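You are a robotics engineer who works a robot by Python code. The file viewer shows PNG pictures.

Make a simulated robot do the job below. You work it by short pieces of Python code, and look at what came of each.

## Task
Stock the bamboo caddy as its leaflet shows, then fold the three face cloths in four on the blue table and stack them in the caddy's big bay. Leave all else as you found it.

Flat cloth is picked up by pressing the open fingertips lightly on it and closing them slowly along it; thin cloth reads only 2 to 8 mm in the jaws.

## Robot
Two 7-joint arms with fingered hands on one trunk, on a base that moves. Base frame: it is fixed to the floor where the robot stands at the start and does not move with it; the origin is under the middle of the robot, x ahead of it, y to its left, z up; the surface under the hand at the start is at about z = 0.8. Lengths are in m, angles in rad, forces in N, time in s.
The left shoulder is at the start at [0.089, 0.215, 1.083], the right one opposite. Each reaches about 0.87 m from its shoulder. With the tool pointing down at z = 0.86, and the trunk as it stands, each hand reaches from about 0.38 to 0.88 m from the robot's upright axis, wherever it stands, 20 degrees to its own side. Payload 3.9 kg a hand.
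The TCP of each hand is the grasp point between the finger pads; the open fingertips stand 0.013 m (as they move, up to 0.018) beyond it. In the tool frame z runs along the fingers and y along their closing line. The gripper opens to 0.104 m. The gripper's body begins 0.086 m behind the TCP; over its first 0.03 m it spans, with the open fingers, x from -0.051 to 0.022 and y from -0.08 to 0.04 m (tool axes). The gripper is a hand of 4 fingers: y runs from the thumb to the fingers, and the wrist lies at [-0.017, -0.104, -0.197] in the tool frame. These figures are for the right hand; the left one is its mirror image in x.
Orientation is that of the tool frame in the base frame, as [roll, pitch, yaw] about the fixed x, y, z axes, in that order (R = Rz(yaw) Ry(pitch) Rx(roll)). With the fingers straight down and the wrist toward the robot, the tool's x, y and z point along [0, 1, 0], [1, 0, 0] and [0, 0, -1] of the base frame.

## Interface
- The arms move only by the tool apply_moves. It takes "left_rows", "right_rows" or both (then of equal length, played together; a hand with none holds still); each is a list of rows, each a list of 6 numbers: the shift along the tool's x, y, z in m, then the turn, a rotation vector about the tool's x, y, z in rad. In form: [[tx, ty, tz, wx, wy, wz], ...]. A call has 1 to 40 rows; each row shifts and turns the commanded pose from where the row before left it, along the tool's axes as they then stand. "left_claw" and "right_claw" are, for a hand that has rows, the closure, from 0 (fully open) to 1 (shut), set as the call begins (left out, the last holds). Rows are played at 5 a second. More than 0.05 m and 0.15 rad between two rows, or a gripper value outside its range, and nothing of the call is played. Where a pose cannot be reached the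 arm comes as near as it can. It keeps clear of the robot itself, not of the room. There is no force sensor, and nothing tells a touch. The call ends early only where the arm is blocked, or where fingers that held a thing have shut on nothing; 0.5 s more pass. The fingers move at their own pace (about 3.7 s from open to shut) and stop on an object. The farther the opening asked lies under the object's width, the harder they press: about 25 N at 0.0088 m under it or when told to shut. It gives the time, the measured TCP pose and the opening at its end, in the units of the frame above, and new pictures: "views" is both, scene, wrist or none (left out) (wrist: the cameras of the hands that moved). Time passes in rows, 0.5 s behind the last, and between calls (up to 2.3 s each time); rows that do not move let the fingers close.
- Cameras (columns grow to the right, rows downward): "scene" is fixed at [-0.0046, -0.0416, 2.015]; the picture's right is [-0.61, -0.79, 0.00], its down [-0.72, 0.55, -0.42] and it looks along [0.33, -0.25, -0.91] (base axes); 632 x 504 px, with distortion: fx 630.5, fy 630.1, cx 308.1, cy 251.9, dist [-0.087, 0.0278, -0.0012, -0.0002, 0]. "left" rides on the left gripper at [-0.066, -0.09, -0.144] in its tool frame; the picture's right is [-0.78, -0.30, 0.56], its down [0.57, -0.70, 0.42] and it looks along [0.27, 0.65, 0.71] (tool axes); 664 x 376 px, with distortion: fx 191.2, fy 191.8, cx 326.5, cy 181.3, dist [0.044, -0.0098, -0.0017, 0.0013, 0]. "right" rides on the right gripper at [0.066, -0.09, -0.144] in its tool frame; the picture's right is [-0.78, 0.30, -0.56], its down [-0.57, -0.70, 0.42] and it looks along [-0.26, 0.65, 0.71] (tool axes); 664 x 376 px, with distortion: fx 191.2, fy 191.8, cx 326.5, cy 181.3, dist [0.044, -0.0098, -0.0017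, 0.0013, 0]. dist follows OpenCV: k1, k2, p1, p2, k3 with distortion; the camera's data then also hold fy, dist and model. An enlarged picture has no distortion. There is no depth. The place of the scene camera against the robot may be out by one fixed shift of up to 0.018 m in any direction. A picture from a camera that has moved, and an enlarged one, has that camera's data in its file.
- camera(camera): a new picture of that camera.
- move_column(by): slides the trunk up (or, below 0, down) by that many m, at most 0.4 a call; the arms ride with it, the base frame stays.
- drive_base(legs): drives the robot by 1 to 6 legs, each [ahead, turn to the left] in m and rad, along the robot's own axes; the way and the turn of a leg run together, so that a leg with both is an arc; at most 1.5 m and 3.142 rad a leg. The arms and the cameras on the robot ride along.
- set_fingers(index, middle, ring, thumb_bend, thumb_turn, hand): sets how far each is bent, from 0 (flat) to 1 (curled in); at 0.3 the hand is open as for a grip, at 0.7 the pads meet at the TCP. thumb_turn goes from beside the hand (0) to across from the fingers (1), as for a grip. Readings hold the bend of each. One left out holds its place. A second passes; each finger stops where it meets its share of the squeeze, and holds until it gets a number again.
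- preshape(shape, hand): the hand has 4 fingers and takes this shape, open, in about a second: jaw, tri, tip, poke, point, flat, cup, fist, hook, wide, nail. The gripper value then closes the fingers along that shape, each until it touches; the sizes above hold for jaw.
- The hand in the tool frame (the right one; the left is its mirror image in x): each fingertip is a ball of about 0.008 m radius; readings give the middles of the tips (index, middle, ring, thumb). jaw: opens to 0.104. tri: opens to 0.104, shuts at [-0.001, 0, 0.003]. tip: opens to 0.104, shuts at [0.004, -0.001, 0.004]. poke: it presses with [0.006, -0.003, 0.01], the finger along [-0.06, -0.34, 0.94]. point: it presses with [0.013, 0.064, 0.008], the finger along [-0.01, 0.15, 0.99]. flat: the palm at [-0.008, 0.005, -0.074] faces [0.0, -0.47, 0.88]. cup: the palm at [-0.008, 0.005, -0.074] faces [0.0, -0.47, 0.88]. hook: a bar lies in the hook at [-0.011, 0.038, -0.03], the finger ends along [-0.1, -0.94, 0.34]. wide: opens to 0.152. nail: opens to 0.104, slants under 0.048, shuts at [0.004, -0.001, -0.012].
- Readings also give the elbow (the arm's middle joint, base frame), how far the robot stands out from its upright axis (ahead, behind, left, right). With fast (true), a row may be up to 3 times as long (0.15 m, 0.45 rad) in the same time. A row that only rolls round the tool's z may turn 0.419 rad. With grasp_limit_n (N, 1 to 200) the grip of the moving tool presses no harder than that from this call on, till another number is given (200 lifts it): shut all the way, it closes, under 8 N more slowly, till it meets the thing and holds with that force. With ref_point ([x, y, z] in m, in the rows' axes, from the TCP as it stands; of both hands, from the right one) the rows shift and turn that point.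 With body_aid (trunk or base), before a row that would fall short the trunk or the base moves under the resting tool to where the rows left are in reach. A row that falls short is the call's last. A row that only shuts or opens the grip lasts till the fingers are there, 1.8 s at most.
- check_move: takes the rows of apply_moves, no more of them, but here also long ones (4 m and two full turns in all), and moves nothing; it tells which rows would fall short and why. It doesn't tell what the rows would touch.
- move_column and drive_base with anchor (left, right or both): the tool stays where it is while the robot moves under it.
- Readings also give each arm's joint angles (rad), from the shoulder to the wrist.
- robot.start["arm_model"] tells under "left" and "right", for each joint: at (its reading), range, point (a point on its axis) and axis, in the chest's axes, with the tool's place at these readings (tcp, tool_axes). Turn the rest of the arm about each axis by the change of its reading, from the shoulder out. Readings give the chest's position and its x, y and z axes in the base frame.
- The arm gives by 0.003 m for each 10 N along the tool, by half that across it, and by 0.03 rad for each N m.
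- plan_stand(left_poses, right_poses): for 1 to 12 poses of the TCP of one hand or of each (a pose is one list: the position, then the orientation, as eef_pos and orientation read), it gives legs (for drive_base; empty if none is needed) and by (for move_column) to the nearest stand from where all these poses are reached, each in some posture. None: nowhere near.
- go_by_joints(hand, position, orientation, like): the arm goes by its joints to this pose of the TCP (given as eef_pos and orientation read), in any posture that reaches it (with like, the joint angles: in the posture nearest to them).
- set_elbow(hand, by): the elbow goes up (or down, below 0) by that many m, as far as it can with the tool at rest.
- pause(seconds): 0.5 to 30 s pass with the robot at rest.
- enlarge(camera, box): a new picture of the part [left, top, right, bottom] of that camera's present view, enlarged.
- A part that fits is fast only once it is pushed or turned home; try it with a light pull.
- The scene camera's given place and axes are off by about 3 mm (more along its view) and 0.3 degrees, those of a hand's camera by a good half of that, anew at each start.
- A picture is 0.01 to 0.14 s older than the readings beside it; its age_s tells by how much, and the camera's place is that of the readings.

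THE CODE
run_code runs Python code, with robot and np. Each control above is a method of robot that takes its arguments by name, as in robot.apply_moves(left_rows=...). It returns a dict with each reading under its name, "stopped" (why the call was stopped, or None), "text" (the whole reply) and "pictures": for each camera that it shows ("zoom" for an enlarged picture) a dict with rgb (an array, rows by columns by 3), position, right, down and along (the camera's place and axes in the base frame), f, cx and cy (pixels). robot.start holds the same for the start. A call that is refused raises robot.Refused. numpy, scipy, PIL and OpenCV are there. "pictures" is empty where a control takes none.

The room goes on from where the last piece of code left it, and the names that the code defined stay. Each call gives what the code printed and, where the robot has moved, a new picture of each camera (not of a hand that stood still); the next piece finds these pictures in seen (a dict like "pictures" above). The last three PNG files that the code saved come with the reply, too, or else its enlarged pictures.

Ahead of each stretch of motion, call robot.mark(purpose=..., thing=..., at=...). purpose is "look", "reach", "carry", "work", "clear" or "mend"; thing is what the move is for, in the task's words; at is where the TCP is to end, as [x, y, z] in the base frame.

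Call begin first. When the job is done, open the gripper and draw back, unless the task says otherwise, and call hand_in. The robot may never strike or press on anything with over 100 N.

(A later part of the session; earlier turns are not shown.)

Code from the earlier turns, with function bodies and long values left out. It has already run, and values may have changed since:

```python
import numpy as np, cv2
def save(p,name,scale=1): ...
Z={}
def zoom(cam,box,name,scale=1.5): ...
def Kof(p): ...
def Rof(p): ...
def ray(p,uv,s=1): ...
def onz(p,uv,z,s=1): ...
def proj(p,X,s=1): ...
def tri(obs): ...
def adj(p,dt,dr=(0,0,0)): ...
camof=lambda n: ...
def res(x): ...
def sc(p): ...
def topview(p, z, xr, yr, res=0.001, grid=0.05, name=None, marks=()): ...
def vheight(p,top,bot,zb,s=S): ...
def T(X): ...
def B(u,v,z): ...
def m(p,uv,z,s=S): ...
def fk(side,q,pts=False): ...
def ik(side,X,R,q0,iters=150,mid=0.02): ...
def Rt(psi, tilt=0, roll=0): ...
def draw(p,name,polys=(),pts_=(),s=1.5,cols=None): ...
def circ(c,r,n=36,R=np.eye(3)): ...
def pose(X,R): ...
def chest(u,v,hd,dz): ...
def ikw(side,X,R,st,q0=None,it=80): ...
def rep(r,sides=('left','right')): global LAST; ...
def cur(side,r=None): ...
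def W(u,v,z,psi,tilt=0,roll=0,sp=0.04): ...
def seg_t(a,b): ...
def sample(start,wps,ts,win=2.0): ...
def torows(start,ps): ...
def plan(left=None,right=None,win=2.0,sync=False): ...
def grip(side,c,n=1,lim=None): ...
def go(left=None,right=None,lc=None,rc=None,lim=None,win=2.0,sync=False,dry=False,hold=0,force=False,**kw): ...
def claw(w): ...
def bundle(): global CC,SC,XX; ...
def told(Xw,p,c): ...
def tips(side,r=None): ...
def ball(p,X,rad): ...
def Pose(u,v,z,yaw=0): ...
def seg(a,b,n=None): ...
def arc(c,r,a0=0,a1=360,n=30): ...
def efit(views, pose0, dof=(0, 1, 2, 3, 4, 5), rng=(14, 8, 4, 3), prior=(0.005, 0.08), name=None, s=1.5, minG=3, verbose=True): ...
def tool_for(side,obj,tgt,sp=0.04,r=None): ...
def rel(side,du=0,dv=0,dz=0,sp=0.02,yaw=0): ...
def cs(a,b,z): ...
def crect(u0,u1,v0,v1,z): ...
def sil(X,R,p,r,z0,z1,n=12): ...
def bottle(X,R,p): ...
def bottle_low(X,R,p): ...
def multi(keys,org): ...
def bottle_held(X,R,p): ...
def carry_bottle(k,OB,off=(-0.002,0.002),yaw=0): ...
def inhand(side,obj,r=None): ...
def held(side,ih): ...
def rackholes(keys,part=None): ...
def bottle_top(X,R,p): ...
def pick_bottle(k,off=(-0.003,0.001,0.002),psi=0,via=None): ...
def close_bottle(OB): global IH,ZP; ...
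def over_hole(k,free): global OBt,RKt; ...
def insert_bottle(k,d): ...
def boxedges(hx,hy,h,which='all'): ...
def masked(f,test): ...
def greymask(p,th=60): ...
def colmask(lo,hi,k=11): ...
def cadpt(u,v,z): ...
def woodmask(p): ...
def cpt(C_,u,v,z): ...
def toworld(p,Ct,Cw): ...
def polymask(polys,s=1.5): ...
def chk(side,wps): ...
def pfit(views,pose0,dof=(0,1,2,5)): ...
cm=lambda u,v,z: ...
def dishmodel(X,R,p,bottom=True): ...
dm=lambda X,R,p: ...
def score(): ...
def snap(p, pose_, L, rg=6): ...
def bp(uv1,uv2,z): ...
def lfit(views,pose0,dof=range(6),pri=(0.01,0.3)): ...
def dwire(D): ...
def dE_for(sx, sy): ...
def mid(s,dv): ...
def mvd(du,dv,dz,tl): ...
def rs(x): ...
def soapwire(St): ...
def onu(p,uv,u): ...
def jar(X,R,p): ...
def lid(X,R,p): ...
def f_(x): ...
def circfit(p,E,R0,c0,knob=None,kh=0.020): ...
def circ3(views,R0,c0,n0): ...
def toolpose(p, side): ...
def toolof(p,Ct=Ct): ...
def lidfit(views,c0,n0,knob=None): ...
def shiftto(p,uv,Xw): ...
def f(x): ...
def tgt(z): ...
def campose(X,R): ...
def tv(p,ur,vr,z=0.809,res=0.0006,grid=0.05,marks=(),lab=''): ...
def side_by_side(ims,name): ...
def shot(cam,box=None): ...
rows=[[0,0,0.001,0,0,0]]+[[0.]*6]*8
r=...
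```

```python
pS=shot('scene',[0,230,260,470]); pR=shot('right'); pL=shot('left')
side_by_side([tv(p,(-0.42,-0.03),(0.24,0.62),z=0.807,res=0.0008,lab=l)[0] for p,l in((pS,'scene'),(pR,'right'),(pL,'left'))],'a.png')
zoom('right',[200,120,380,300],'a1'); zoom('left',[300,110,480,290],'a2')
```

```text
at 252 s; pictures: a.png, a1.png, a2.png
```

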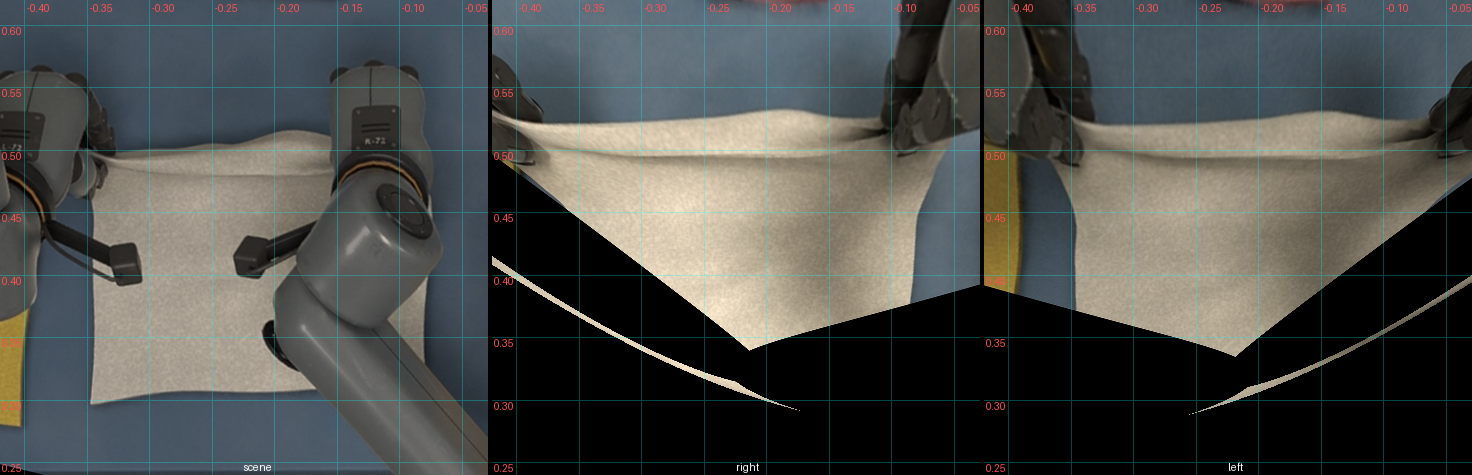

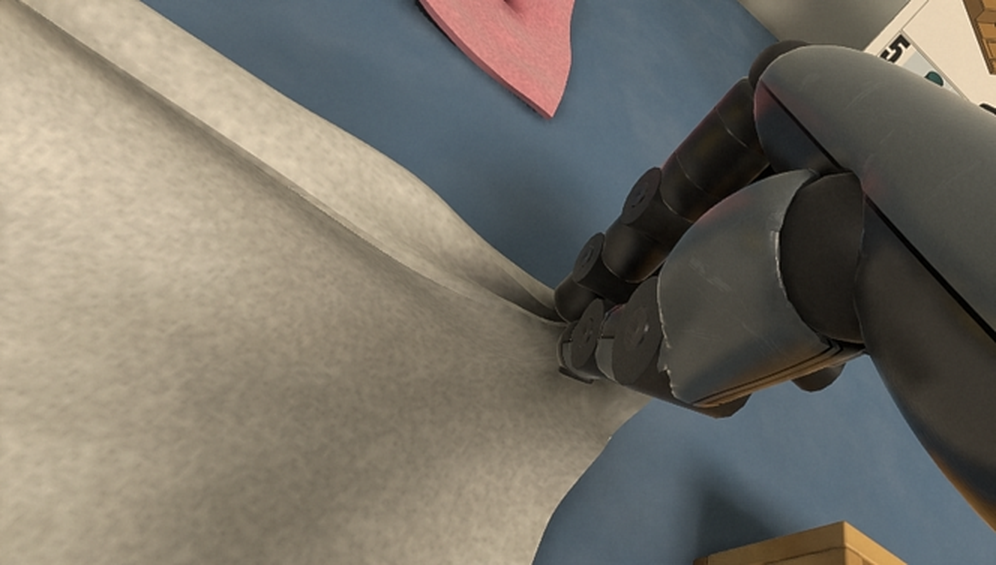

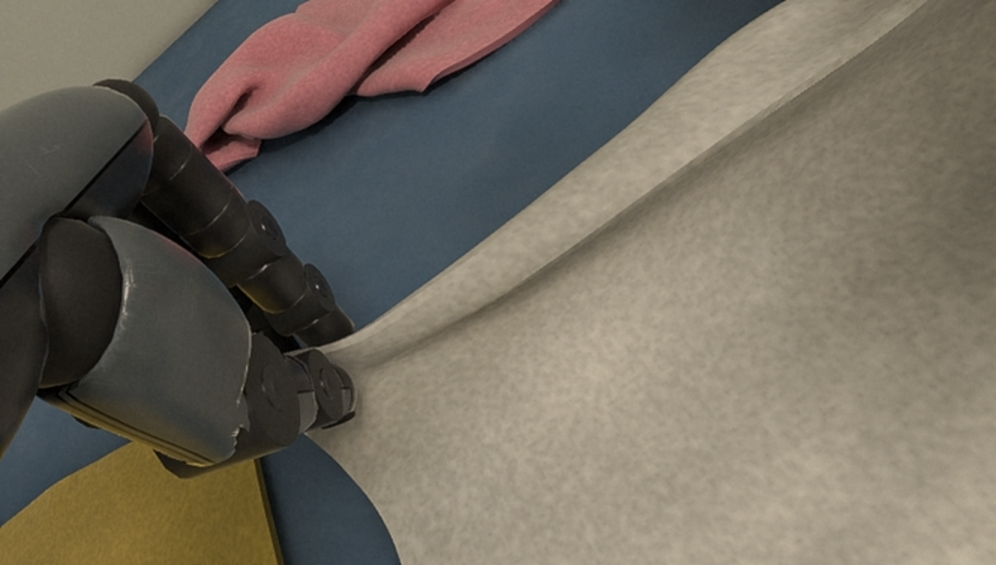

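```python
L_=[W(-0.323,0.425,0.886,-3,22,sp=0.018),W(-0.323,0.382,0.874,-3,33,sp=0.016),W(-0.323,0.352,0.843,-3,40,sp=0.012)]
R_=[W(-0.114,0.431,0.886,3,22,sp=0.018),W(-0.114,0.389,0.874,3,33,sp=0.016),W(-0.114,0.359,0.843,3,40,sp=0.012)]
robot.mark(purpose='work',thing='white face cloth',at=[float(a) for a in R_[-1][0]])
r=go(left=L_,right=R_,sync=True)
print(r['left_fingertips'],r['right_fingertips'])
zoom('right',[0,0,380,300],'a1'); zoom('left',[290,0,664,300],'a2'); zoom('scene',[50,300,230,460],'a3')
```

```text
11 rows t 254.4 stopped None base [0.0273, 0.3524, -0.419] chest z 1.2068
left uvz [-0.3235  0.3521  0.8434] psi -3.0 zaxis [ 0.0324  0.6408 -0.767 ] w 0.0 q [ 1.7   0.16 -2.18  1.92 -2.86  1.74 -0.56] elbow [-0.48  0.25  1.23]
right uvz [-0.1141  0.3589  0.8418] psi 3.2 zaxis [-0.0377  0.6428 -0.7651] w 0.0 q [-0.55  0.26 -0.26  2.   -0.99 -0.14  1.14] elbow [-0.05 -0.19  0.95]
[[-0.0071, 0.004, 0.0048], [0.0112, 0.0044, 0.0052], [0.0297, -0.0034, -0.0639], [0.0016, -0.012, 0.0029]] [[0.0063, 0.002, 0.004], [-0.0111, 0.0041, 0.0033], [-0.0294, -0.0054, -0.0647], [-0.0018, -0.0099, 0.0043]]
at 254 s; pictures: scene, right, left, a1.png, a2.png, a3.png
```

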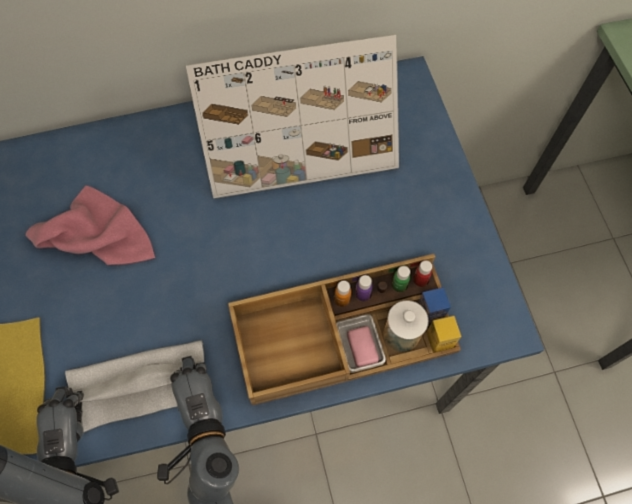

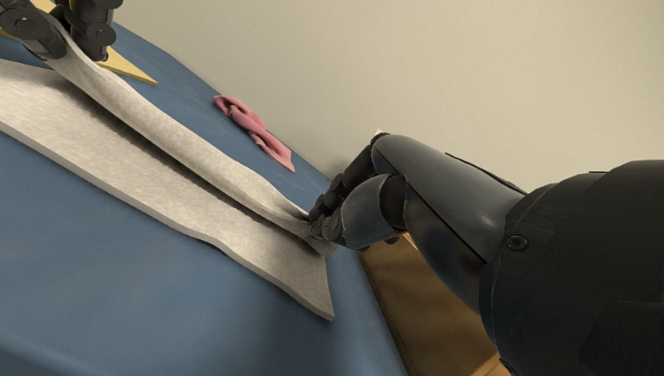

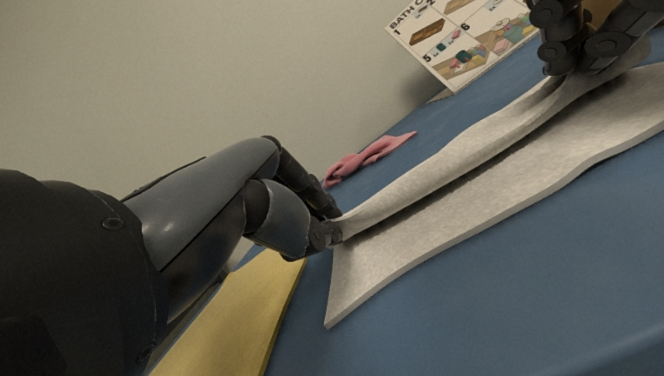

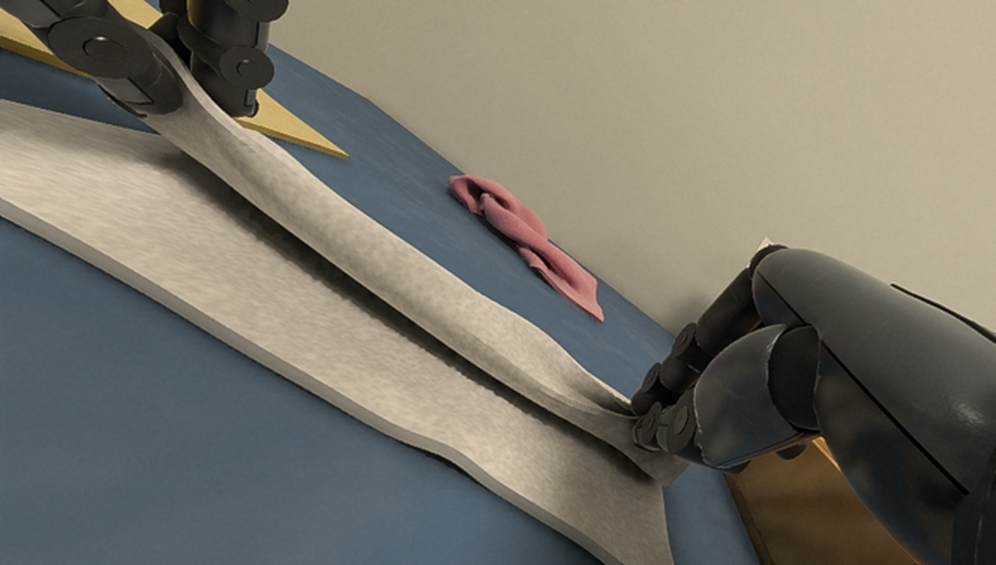

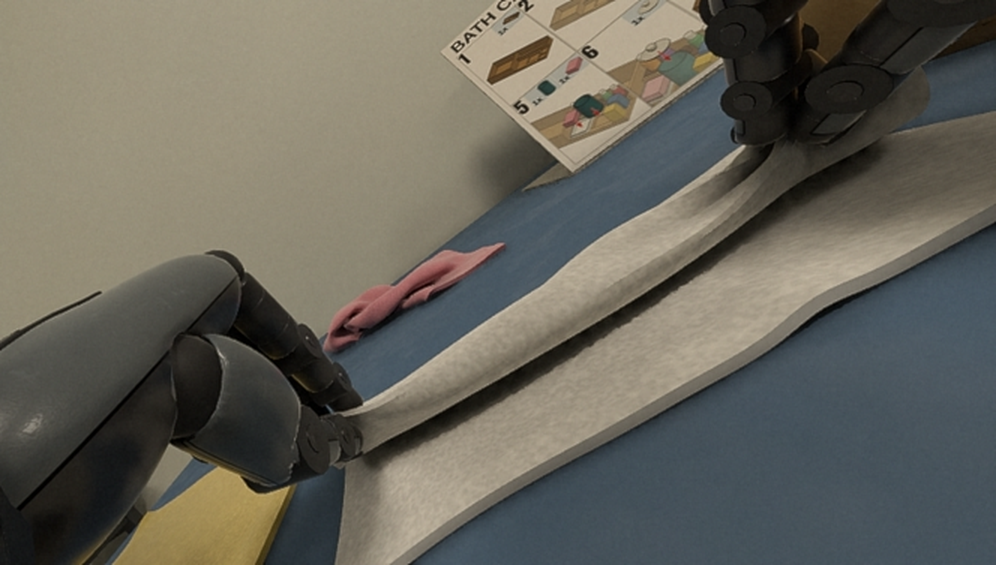

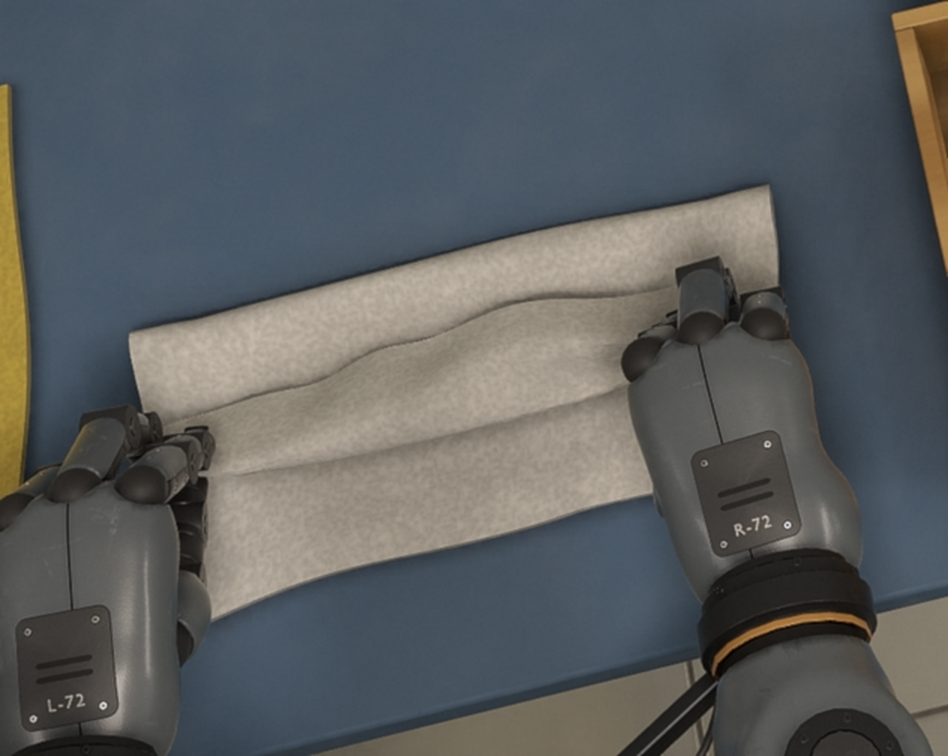

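```python
pS=sc(Z['a3']); I0=tv(pS,(-0.40,-0.04),(0.24,0.50),z=0.82,res=0.0006,lab='before')[0]
robot.mark(purpose='work',thing='white face cloth',at=[float(a) for a in B(-0.114,0.305,0.823)])
r=go(left=[W(-0.323,0.350,0.8235,-3,2,sp=0.01)],right=[W(-0.114,0.357,0.8235,3,2,sp=0.01)],sync=True)
r=go(left=[W(-0.323,0.305,0.823,-3,-2,sp=0.006)],right=[W(-0.114,0.312,0.823,3,-2,sp=0.006)],lc=claw(0.03),rc=claw(0.03),sync=True,win=1.0)
print(r['left_fingertips'],r['right_fingertips'])
zoom('right',[0,0,380,300],'a1'); zoom('left',[290,0,664,300],'a2'); pS=shot('scene',[50,300,230,460])
side_by_side([I0,tv(pS,(-0.40,-0.04),(0.24,0.50),z=0.82,res=0.0006,lab='after')[0]],'a3.png')
```

```text
7 rows t 256.2 stopped None base [0.0273, 0.3524, -0.419] chest z 1.2067
left uvz [-0.323   0.3495  0.8238] psi -3.3 zaxis [ 0.0002  0.0376 -0.9993] w 0.0 q [ 1.82  0.46 -2.07  1.84 -2.32  0.96 -1.02] elbow [-0.55  0.25  1.29]
right uvz [-0.1148  0.357   0.8265] psi 3.3 zaxis [-0.0001  0.0366 -0.9993] w 0.0 q [-0.06  0.89 -0.56  2.21  0.17 -1.1   0.88] elbow [ 0.1  -0.04  1.01]
9 rows t 258.5 stopped None base [0.0273, 0.3524, -0.419] chest z 1.2067
left uvz [-0.323   0.3046  0.8231] psi -2.9 zaxis [ 0.0012 -0.0347 -0.9994] w 0.0294 q [ 1.82  0.47 -2.05  1.93 -2.27  0.99 -0.99] elbow [-0.55  0.25  1.29]
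right uvz [-0.1139  0.3125  0.8223] psi 2.5 zaxis [-0.0028 -0.0277 -0.9996] w 0.029 q [-0.17  0.92 -0.55  2.31  0.17 -1.14  0.89] elbow [ 0.11 -0.07  1.02]
[[-0.0089, 0.0217, 0.0034], [0.0113, 0.0212, 0.0041], [0.03, -0.0072, -0.0543], [0.0006, -0.0238, 0.0029]] [[0.0094, 0.0222, 0.0038], [-0.0112, 0.0223, 0.004], [-0.0297, -0.0076, -0.0545], [0.0003, -0.0245, 0.0046]]
at 259 s; pictures: scene, right, left, a1.png, a2.png, a3.png
```

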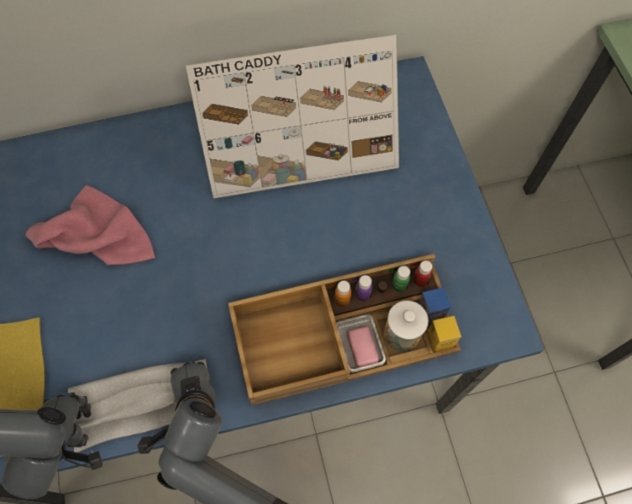

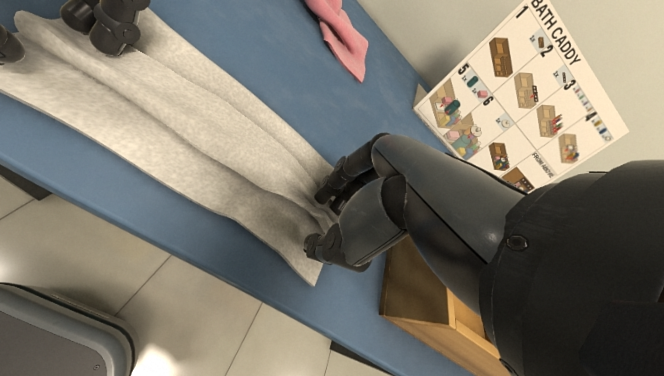

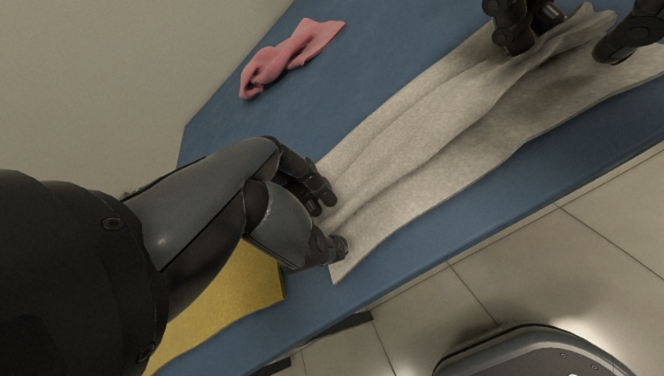

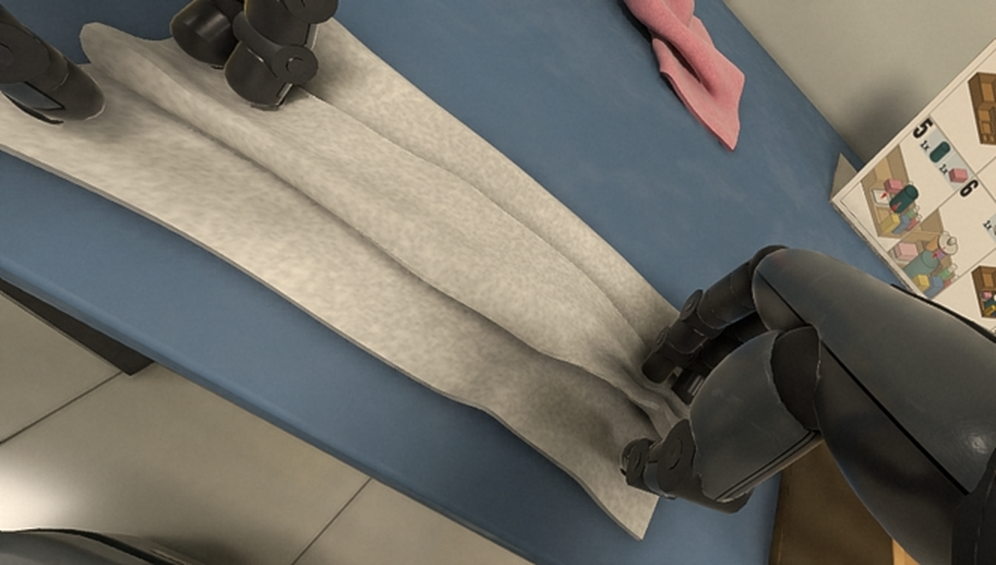

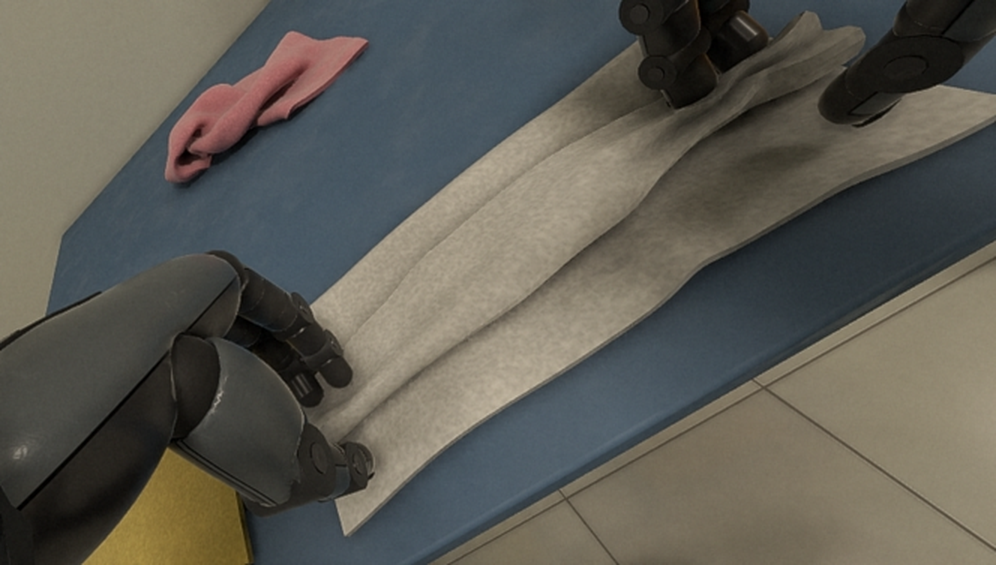

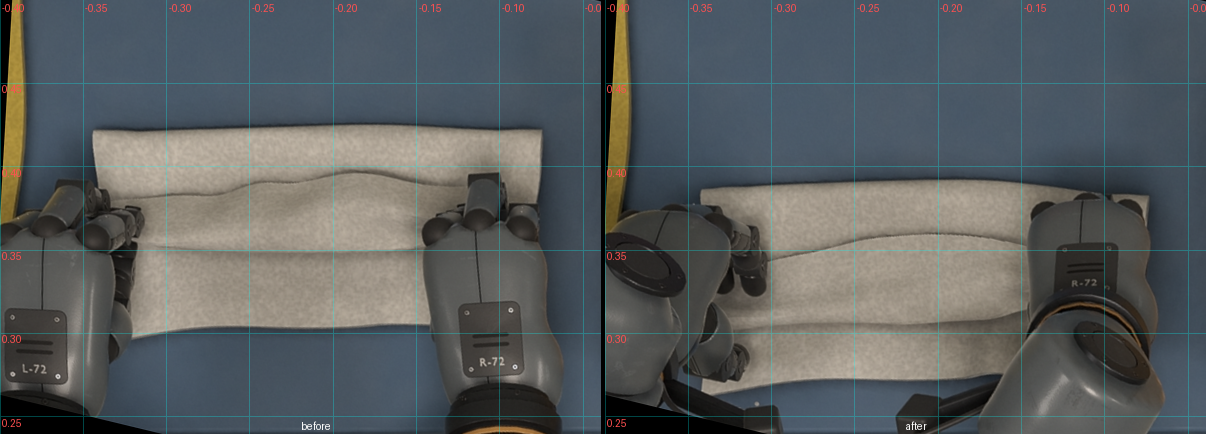

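```python
robot.mark(purpose='mend',thing='white face cloth',at=[float(a) for a in B(-0.114,0.335,0.875)])
r=go(left=[W(-0.323,0.318,0.8215,-3,4,sp=0.003)],right=[W(-0.114,0.326,0.8215,3,4,sp=0.003)],lc=1.0,rc=1.0,sync=True,win=1.0,hold=2)
print(r['left_fingertips'],r['right_fingertips'])
r=go(left=[W(-0.323,0.322,0.84,-3,4,sp=0.012),W(-0.323,0.345,0.885,-3,4,sp=0.02)],right=[W(-0.114,0.33,0.84,3,4,sp=0.012),W(-0.114,0.351,0.885,3,4,sp=0.02)],sync=True)
print(r['left_fingertips'],r['right_fingertips'])
zoom('right',[0,0,380,376],'a1'); zoom('left',[290,0,664,376],'a2'); zoom('scene',[50,300,230,460],'a3')
```

```text
8 rows t 260.6 stopped None base [0.0273, 0.3524, -0.419] chest z 1.2069
left uvz [-0.323   0.3166  0.8224] psi -3.1 zaxis [ 0.0064  0.0623 -0.998 ] w 0.0 q [ 1.81  0.44 -2.06  1.94 -2.39  1.07 -0.9 ] elbow [-0.55  0.25  1.29]
right uvz [-0.1142  0.325   0.822 ] psi 3.1 zaxis [-0.0013  0.0606 -0.9982] w 0.0 q [-0.19  0.9  -0.55  2.28  0.06 -1.05  0.91] elbow [ 0.11 -0.08  1.02]
[[-0.0071, 0.0057, 0.0059], [0.0108, 0.0026, 0.0044], [0.03, -0.0069, -0.0585], [-0.0012, -0.0101, 0.0044]] [[0.0069, 0.0034, 0.0048], [-0.011, 0.0048, 0.0033], [-0.0296, -0.0063, -0.0588], [-0.0014, -0.0133, 0.0026]]
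6 rows t 262.3 stopped None base [0.0273, 0.3524, -0.419] chest z 1.2074
left uvz [-0.3232  0.3461  0.8838] psi -3.1 zaxis [ 0.0008  0.0716 -0.9974] w 0.0 q [ 1.94  0.55 -2.02  1.96 -2.24  1.01 -1.05] elbow [-0.57  0.24  1.33]
right uvz [-0.1136  0.3525  0.8828] psi 3.2 zaxis [ 0.0003  0.0667 -0.9978] w 0.0 q [-0.07  0.95 -0.48  2.35  0.23 -1.19  0.88] elbow [ 0.12 -0.04  1.03]
[[-0.0071, 0.0057, 0.0059], [0.0108, 0.0026, 0.0044], [0.0304, -0.0053, -0.0655], [-0.0012, -0.0101, 0.0044]] [[0.0069, 0.0034, 0.0048], [-0.0113, 0.0042, 0.0043], [-0.0299, -0.0038, -0.0641], [-0.0015, -0.0126, 0.0042]]
at 263 s; pictures: scene, right, left, a1.png, a2.png, a3.png
```

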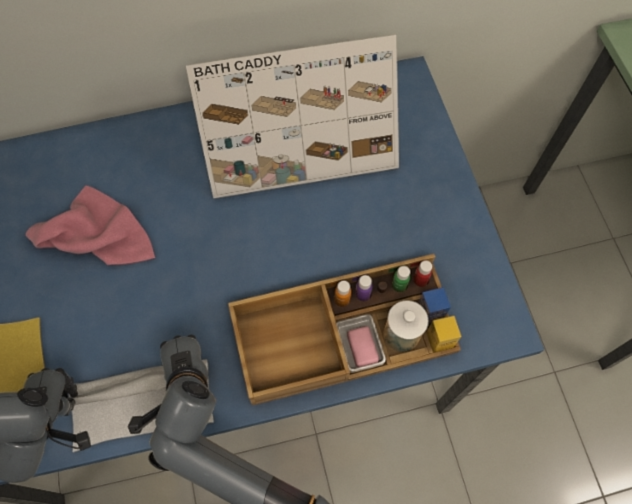

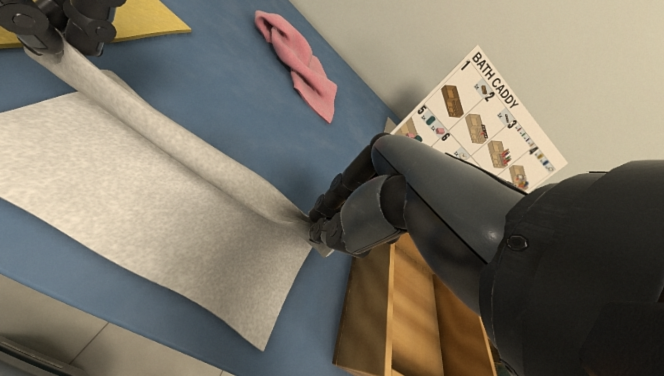

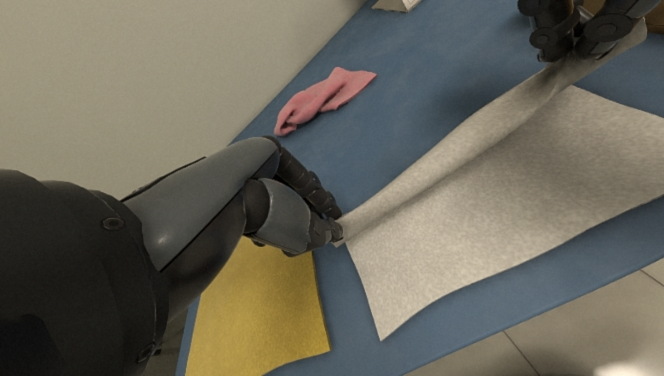

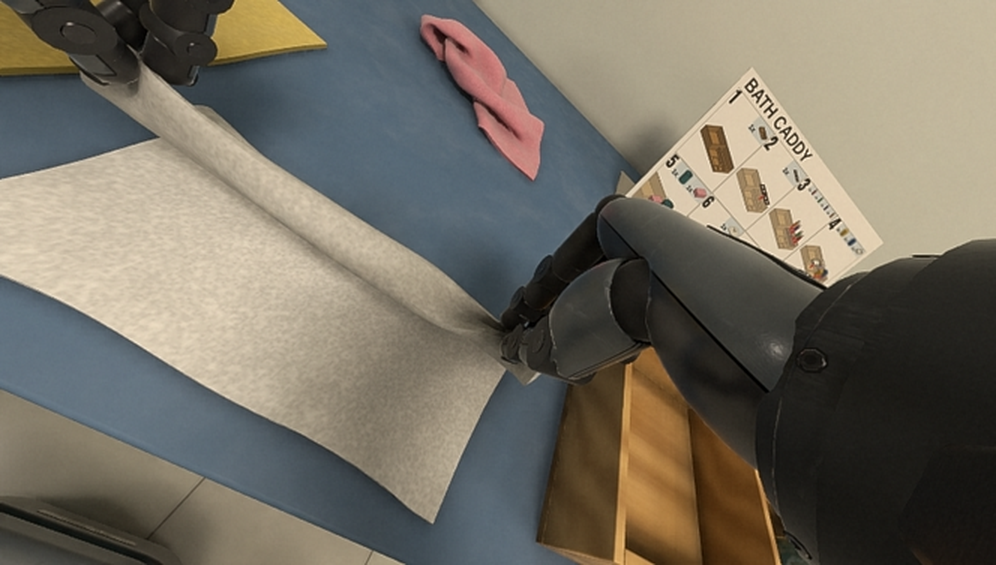

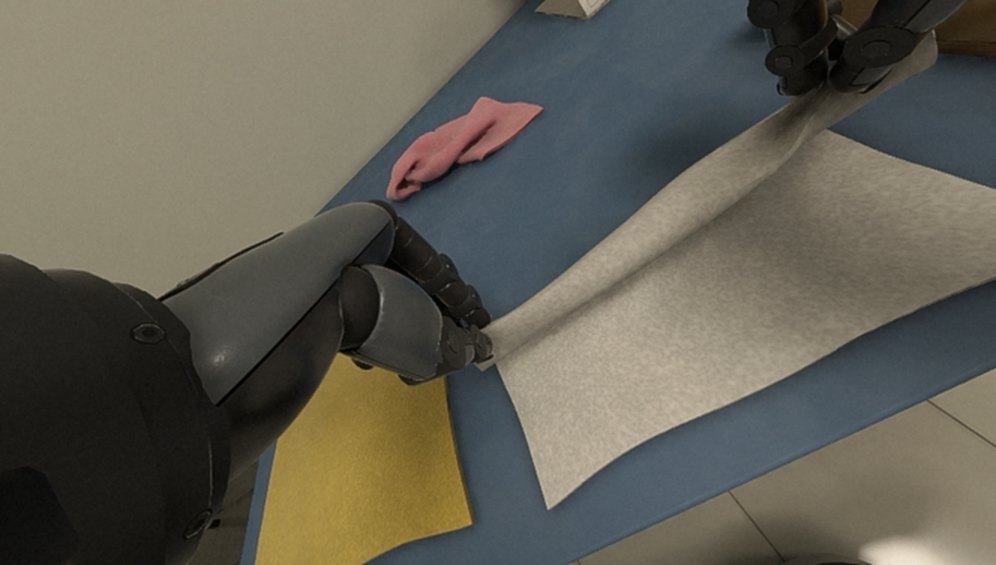

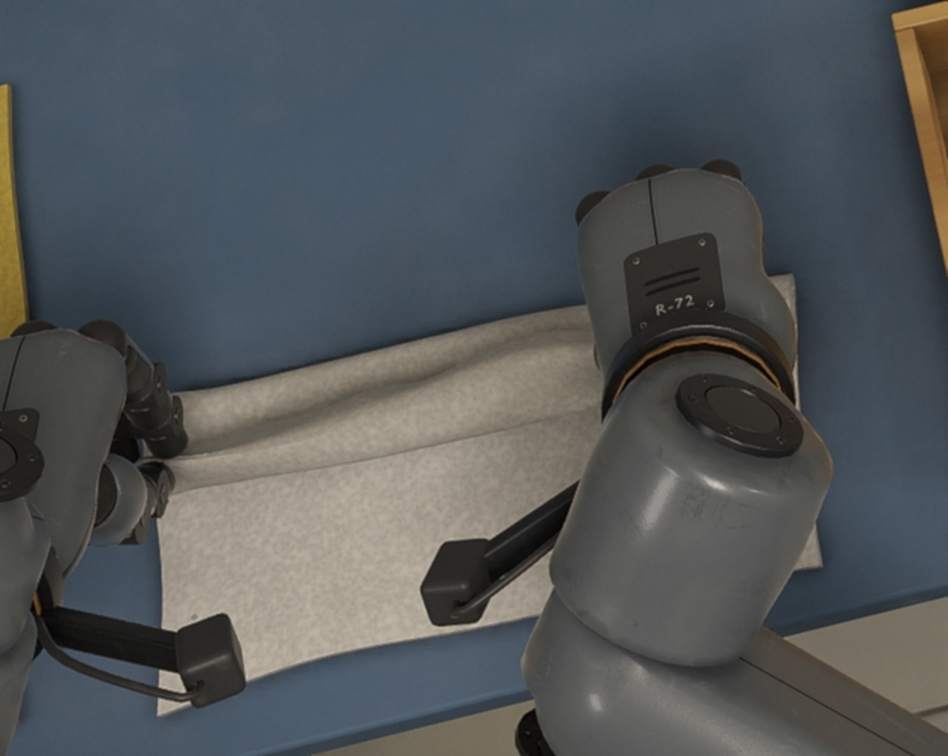

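```python
robot.mark(purpose='mend',thing='white face cloth',at=[float(a) for a in B(-0.114,0.50,1.04)])
r=go(left=[W(-0.324,0.43,0.965,-3,4,sp=0.028),W(-0.324,0.497,1.04,-3,4,sp=0.022)],right=[W(-0.113,0.434,0.965,3,4,sp=0.028),W(-0.113,0.50,1.04,3,4,sp=0.022)],sync=True,win=2.5)
print(r['left_fingertips'],r['right_fingertips'])
zoom('right',[0,0,380,376],'a1'); zoom('left',[290,0,664,376],'a2'); zoom('scene',[0,230,230,460],'a3')
```

```text
12 rows t 265.5 stopped None base [0.0273, 0.3524, -0.419] chest z 1.2064
left uvz [-0.3244  0.4964  1.0403] psi -2.6 zaxis [ 0.0081  0.0682 -0.9976] w 0.0 q [ 2.06  0.74 -1.96  1.54 -1.69  0.84 -1.84] elbow [-0.61  0.21  1.38]
right uvz [-0.1123  0.4989  1.0404] psi 2.9 zaxis [-0.0065  0.0683 -0.9976] w 0.0 q [ 0.6   0.9  -0.42  2.02  0.68 -1.46  0.74] elbow [0.09 0.12 1.08]
[[-0.0071, 0.0057, 0.0059], [0.0108, 0.0026, 0.0044], [0.0304, -0.0053, -0.0655], [-0.0012, -0.0101, 0.0044]] [[0.0074, 0.0005, 0.0041], [-0.0113, 0.0042, 0.0043], [-0.0299, -0.0038, -0.0641], [-0.0015, -0.0126, 0.0042]]
at 267 s; pictures: scene, right, left, a1.png, a2.png, a3.png
```

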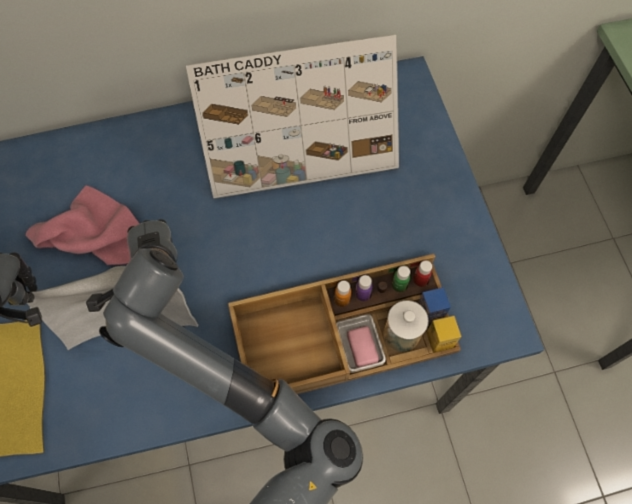

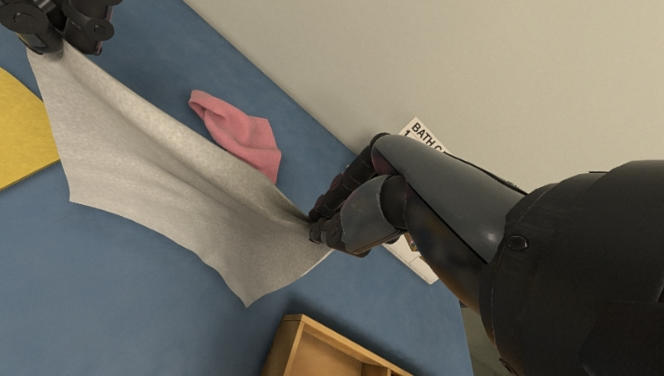

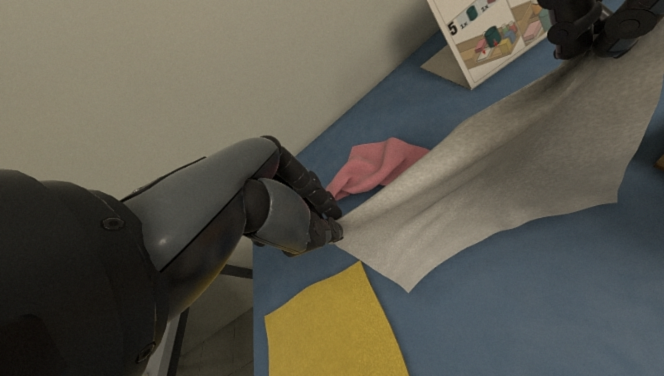

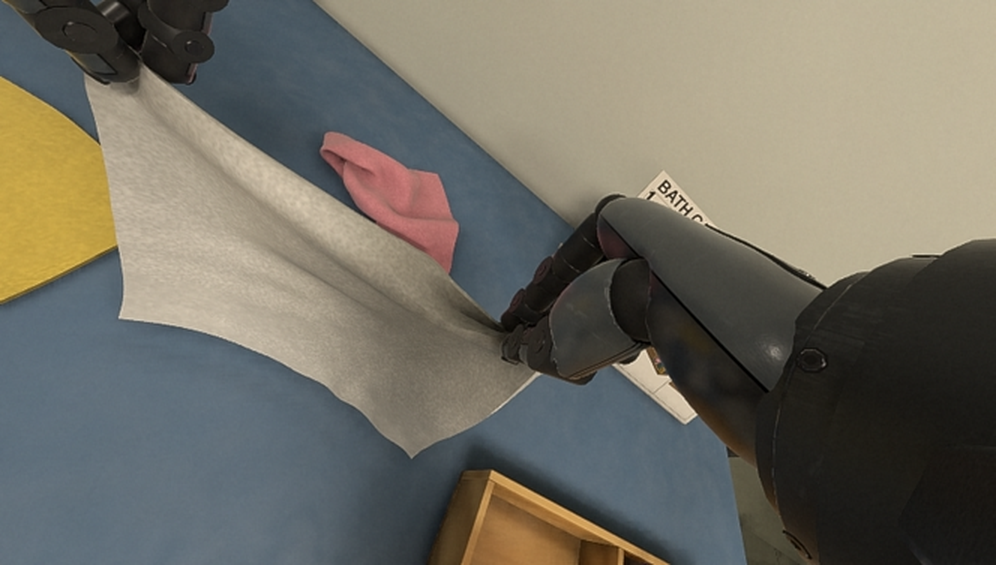

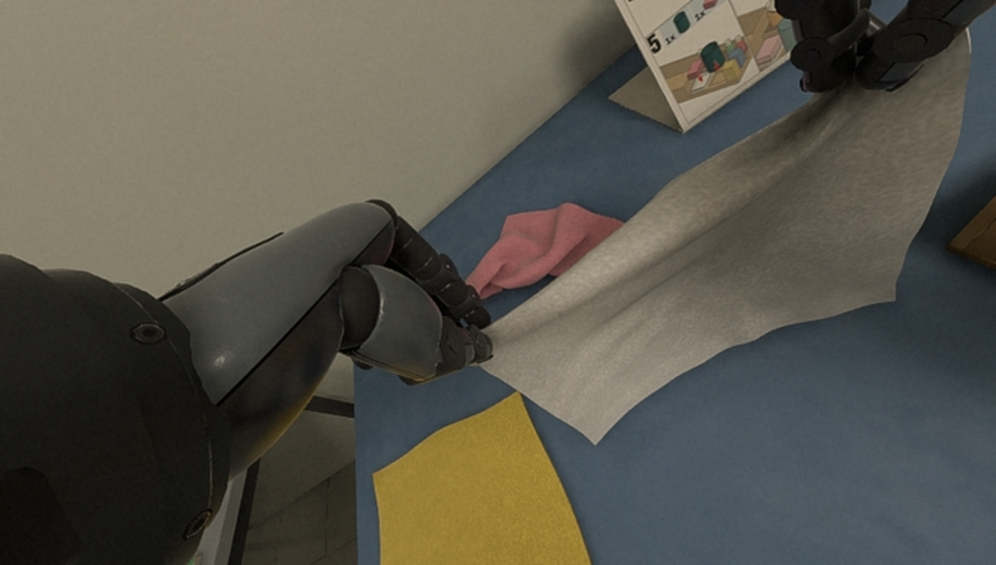

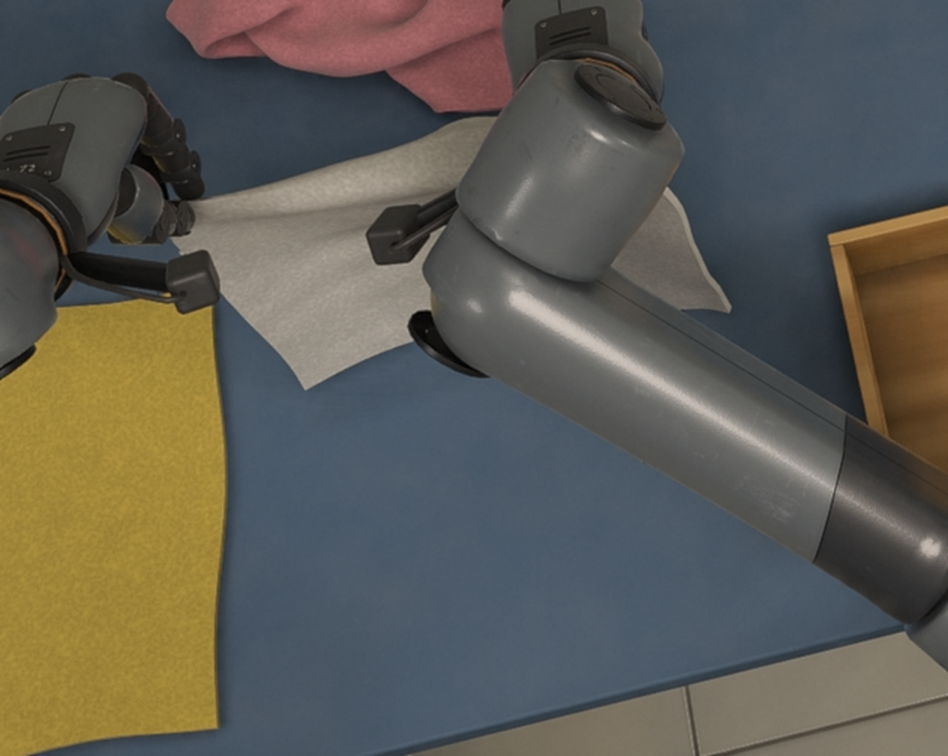

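```python
OFFR=B(0.005,0.006,0.002); OFFL=B(0.0,0.0065,0.002)   # told -> world
def wld(p,side):
    q=dict(p); q['position']=np.array(p['position'])+(OFFR if side=='right' else OFFL); return q
def tri3(r_=None,l_=None,s_=None,n=('a1','a2','a3')):
    ob=[]
    if r_: ob.append((wld(Z[n[0]],'right'),r_,1.5))
    if l_: ob.append((wld(Z[n[1]],'left'),l_,1.5))
    if s_: ob.append((sc(Z[n[2]]),s_,1.5))
    X,e=tri(ob); print(T(X),e); return T(X)
tri3((119,319),(596,444),(306,389)); tri3((411,458),(895,301),(731,312)); tri3((338,396),(768,333))
```

```text
[-0.3277  0.4499  0.8466] [0.0082, 0.0064, 0.003]
[-0.0757  0.4498  0.8268] [0.0042, 0.0019, 0.0025]
[-0.1676  0.46    0.877 ] [0.0001, 0.0001]
at 267 s; pictures: none, as the robot has not moved
```

```python
zoom('right',[0,0,380,376],'a1'); zoom('left',[290,0,664,376],'a2'); zoom('scene',[0,230,230,460],'a3')
```

```text
at 268 s; pictures: a1.png, a2.png, a3.png
```

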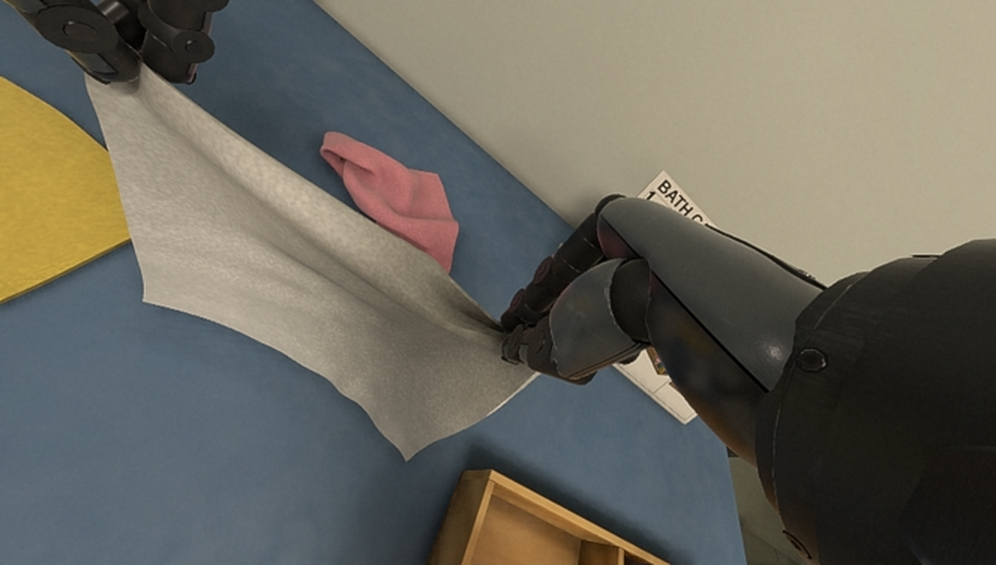

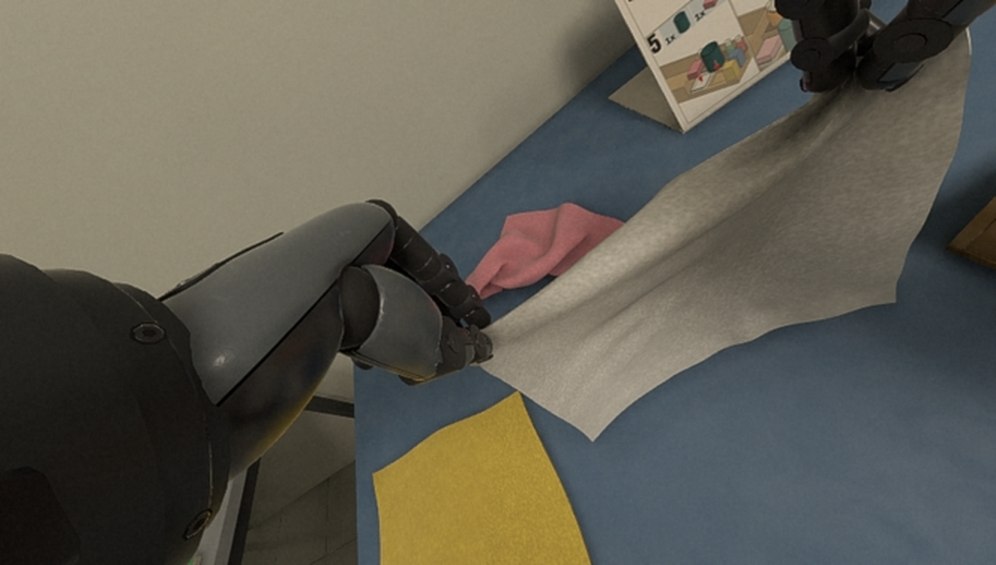

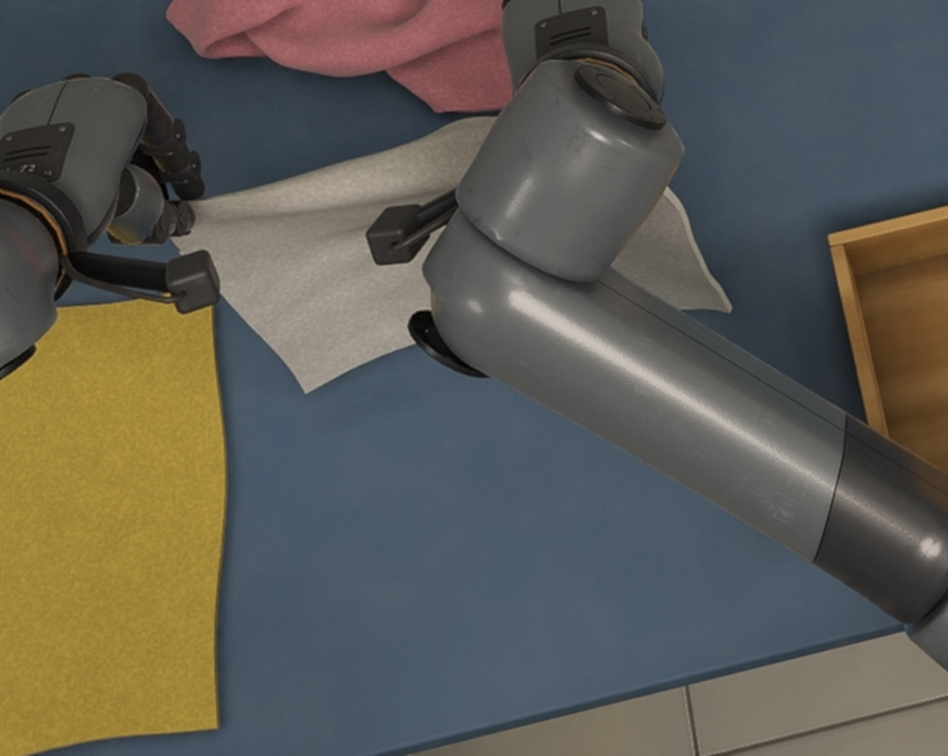

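```python
def edge3(pa,A,pb,Bp):
    Bp=np.array(Bp,float); D=np.concatenate([np.linspace(a,b,25) for a,b in zip(Bp[:-1],Bp[1:])])
    for a in A:
        best=min(((sum(e),X) for X,e in (tri([(pa,a,1.5),(pb,tuple(b),1.5)]) for b in D)),key=lambda t:t[0]); print('  ',T(best[1]),round(best[0],4))
pr_,pl_,ps_=wld(Z['a1'],'right'),wld(Z['a2'],'left'),sc(Z['a3'])
print('left edge'); edge3(pr_,[(90,90),(108,150),(122,205),(135,255),(143,301)],pl_,[(482,368),(520,392),(555,412),(592,441)])
print('right edge'); edge3(pl_,[(968,60),(960,130),(935,200),(905,260),(895,302)],pr_,[(560,360),(535,378),(490,415),(440,442),(407,460)])
print('bottom'); edge3(pr_,[(143,301),(200,316),(260,343),(330,380),(365,410),(407,460)],pl_,[(592,441),(620,412),(680,372),(720,352),(750,342),(775,329),(830,317),(870,305),(895,302)])
```

```text
left edge
   [-0.3362  0.4893  1.0157] 0.0002
   [-0.3372  0.486   0.9799] 0.0002
   [-0.3356  0.4796  0.94  ] 0.0004
   [-0.3363  0.4728  0.8874] 0.0002
   [-0.3403  0.4638  0.8169] 0.0002
right edge
   [-0.0875  0.4776  1.0285] 0.0006
   [-0.0856  0.4684  0.9949] 0.0006
   [-0.0856  0.4612  0.9509] 0.0
   [-0.0811  0.4565  0.8867] 0.0004
   [-0.0787  0.4486  0.8317] 0.0036
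bottom
   [-0.221   0.4209  1.0672] 0.0
   [-0.2941  0.4687  0.8444] 0.0
   [-0.2359  0.4626  0.892 ] 0.0
   [-0.1983  0.5511  0.4877] 0.001
   [-0.2001  0.3211  1.5918] 0.0
   [-0.0714  0.4544  0.8034] 0.0
at 268 s; pictures: none, as the robot has not moved
```

```python
def both(pts,ul,ur,dv=0.003,psl=-3,psr=3):
    return dict(left=[W(ul,v,z,psl,t,sp=sp) for v,z,t,sp in pts],right=[W(ur,v+dv,z,psr,t,sp=sp) for v,z,t,sp in pts],sync=True)
robot.mark(purpose='work',thing='white face cloth',at=[float(a) for a in B(-0.112,0.31,0.90)])
r=go(**both([(0.565,1.042,4,0.025),(0.525,1.018,4,0.025),(0.48,0.998,4,0.025),(0.39,0.945,4,0.025),(0.31,0.90,4,0.022)],-0.3245,-0.112))
print(r['left_fingertips'],r['right_fingertips'])
zoom('right',[0,0,380,376],'a1'); zoom('left',[290,0,664,376],'a2'); pS=shot('scene',[20,260,240,470])
side_by_side([tv(pS,(-0.42,-0.02),(0.22,0.58),z=0.807,res=0.0005)[0]],'a3.png')
```

```text
17 rows t 272.0 stopped None base [0.0273, 0.3524, -0.419] chest z 1.2059
left uvz [-0.3258  0.3113  0.8984] psi -3.1 zaxis [ 0.0041  0.0754 -0.9971] w 0.0 q [ 2.    0.56 -2.01  2.09 -2.23  1.06 -0.96] elbow [-0.56  0.23  1.35]
right uvz [-0.112   0.3136  0.8994] psi 2.6 zaxis [-0.0084  0.0762 -0.9971] w 0.0 q [-0.21  1.   -0.42  2.5   0.2  -1.2   0.91] elbow [ 0.13 -0.08  1.04]
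[[-0.0071, 0.0057, 0.0059], [0.0108, 0.0026, 0.0044], [0.0304, -0.0053, -0.0655], [-0.0012, -0.0101, 0.0044]] [[0.0074, 0.0005, 0.0041], [-0.0113, 0.0042, 0.0043], [-0.0299, -0.0038, -0.0641], [-0.0015, -0.0126, 0.0042]]
at 272 s; pictures: scene, right, left, a1.png, a2.png, a3.png
```

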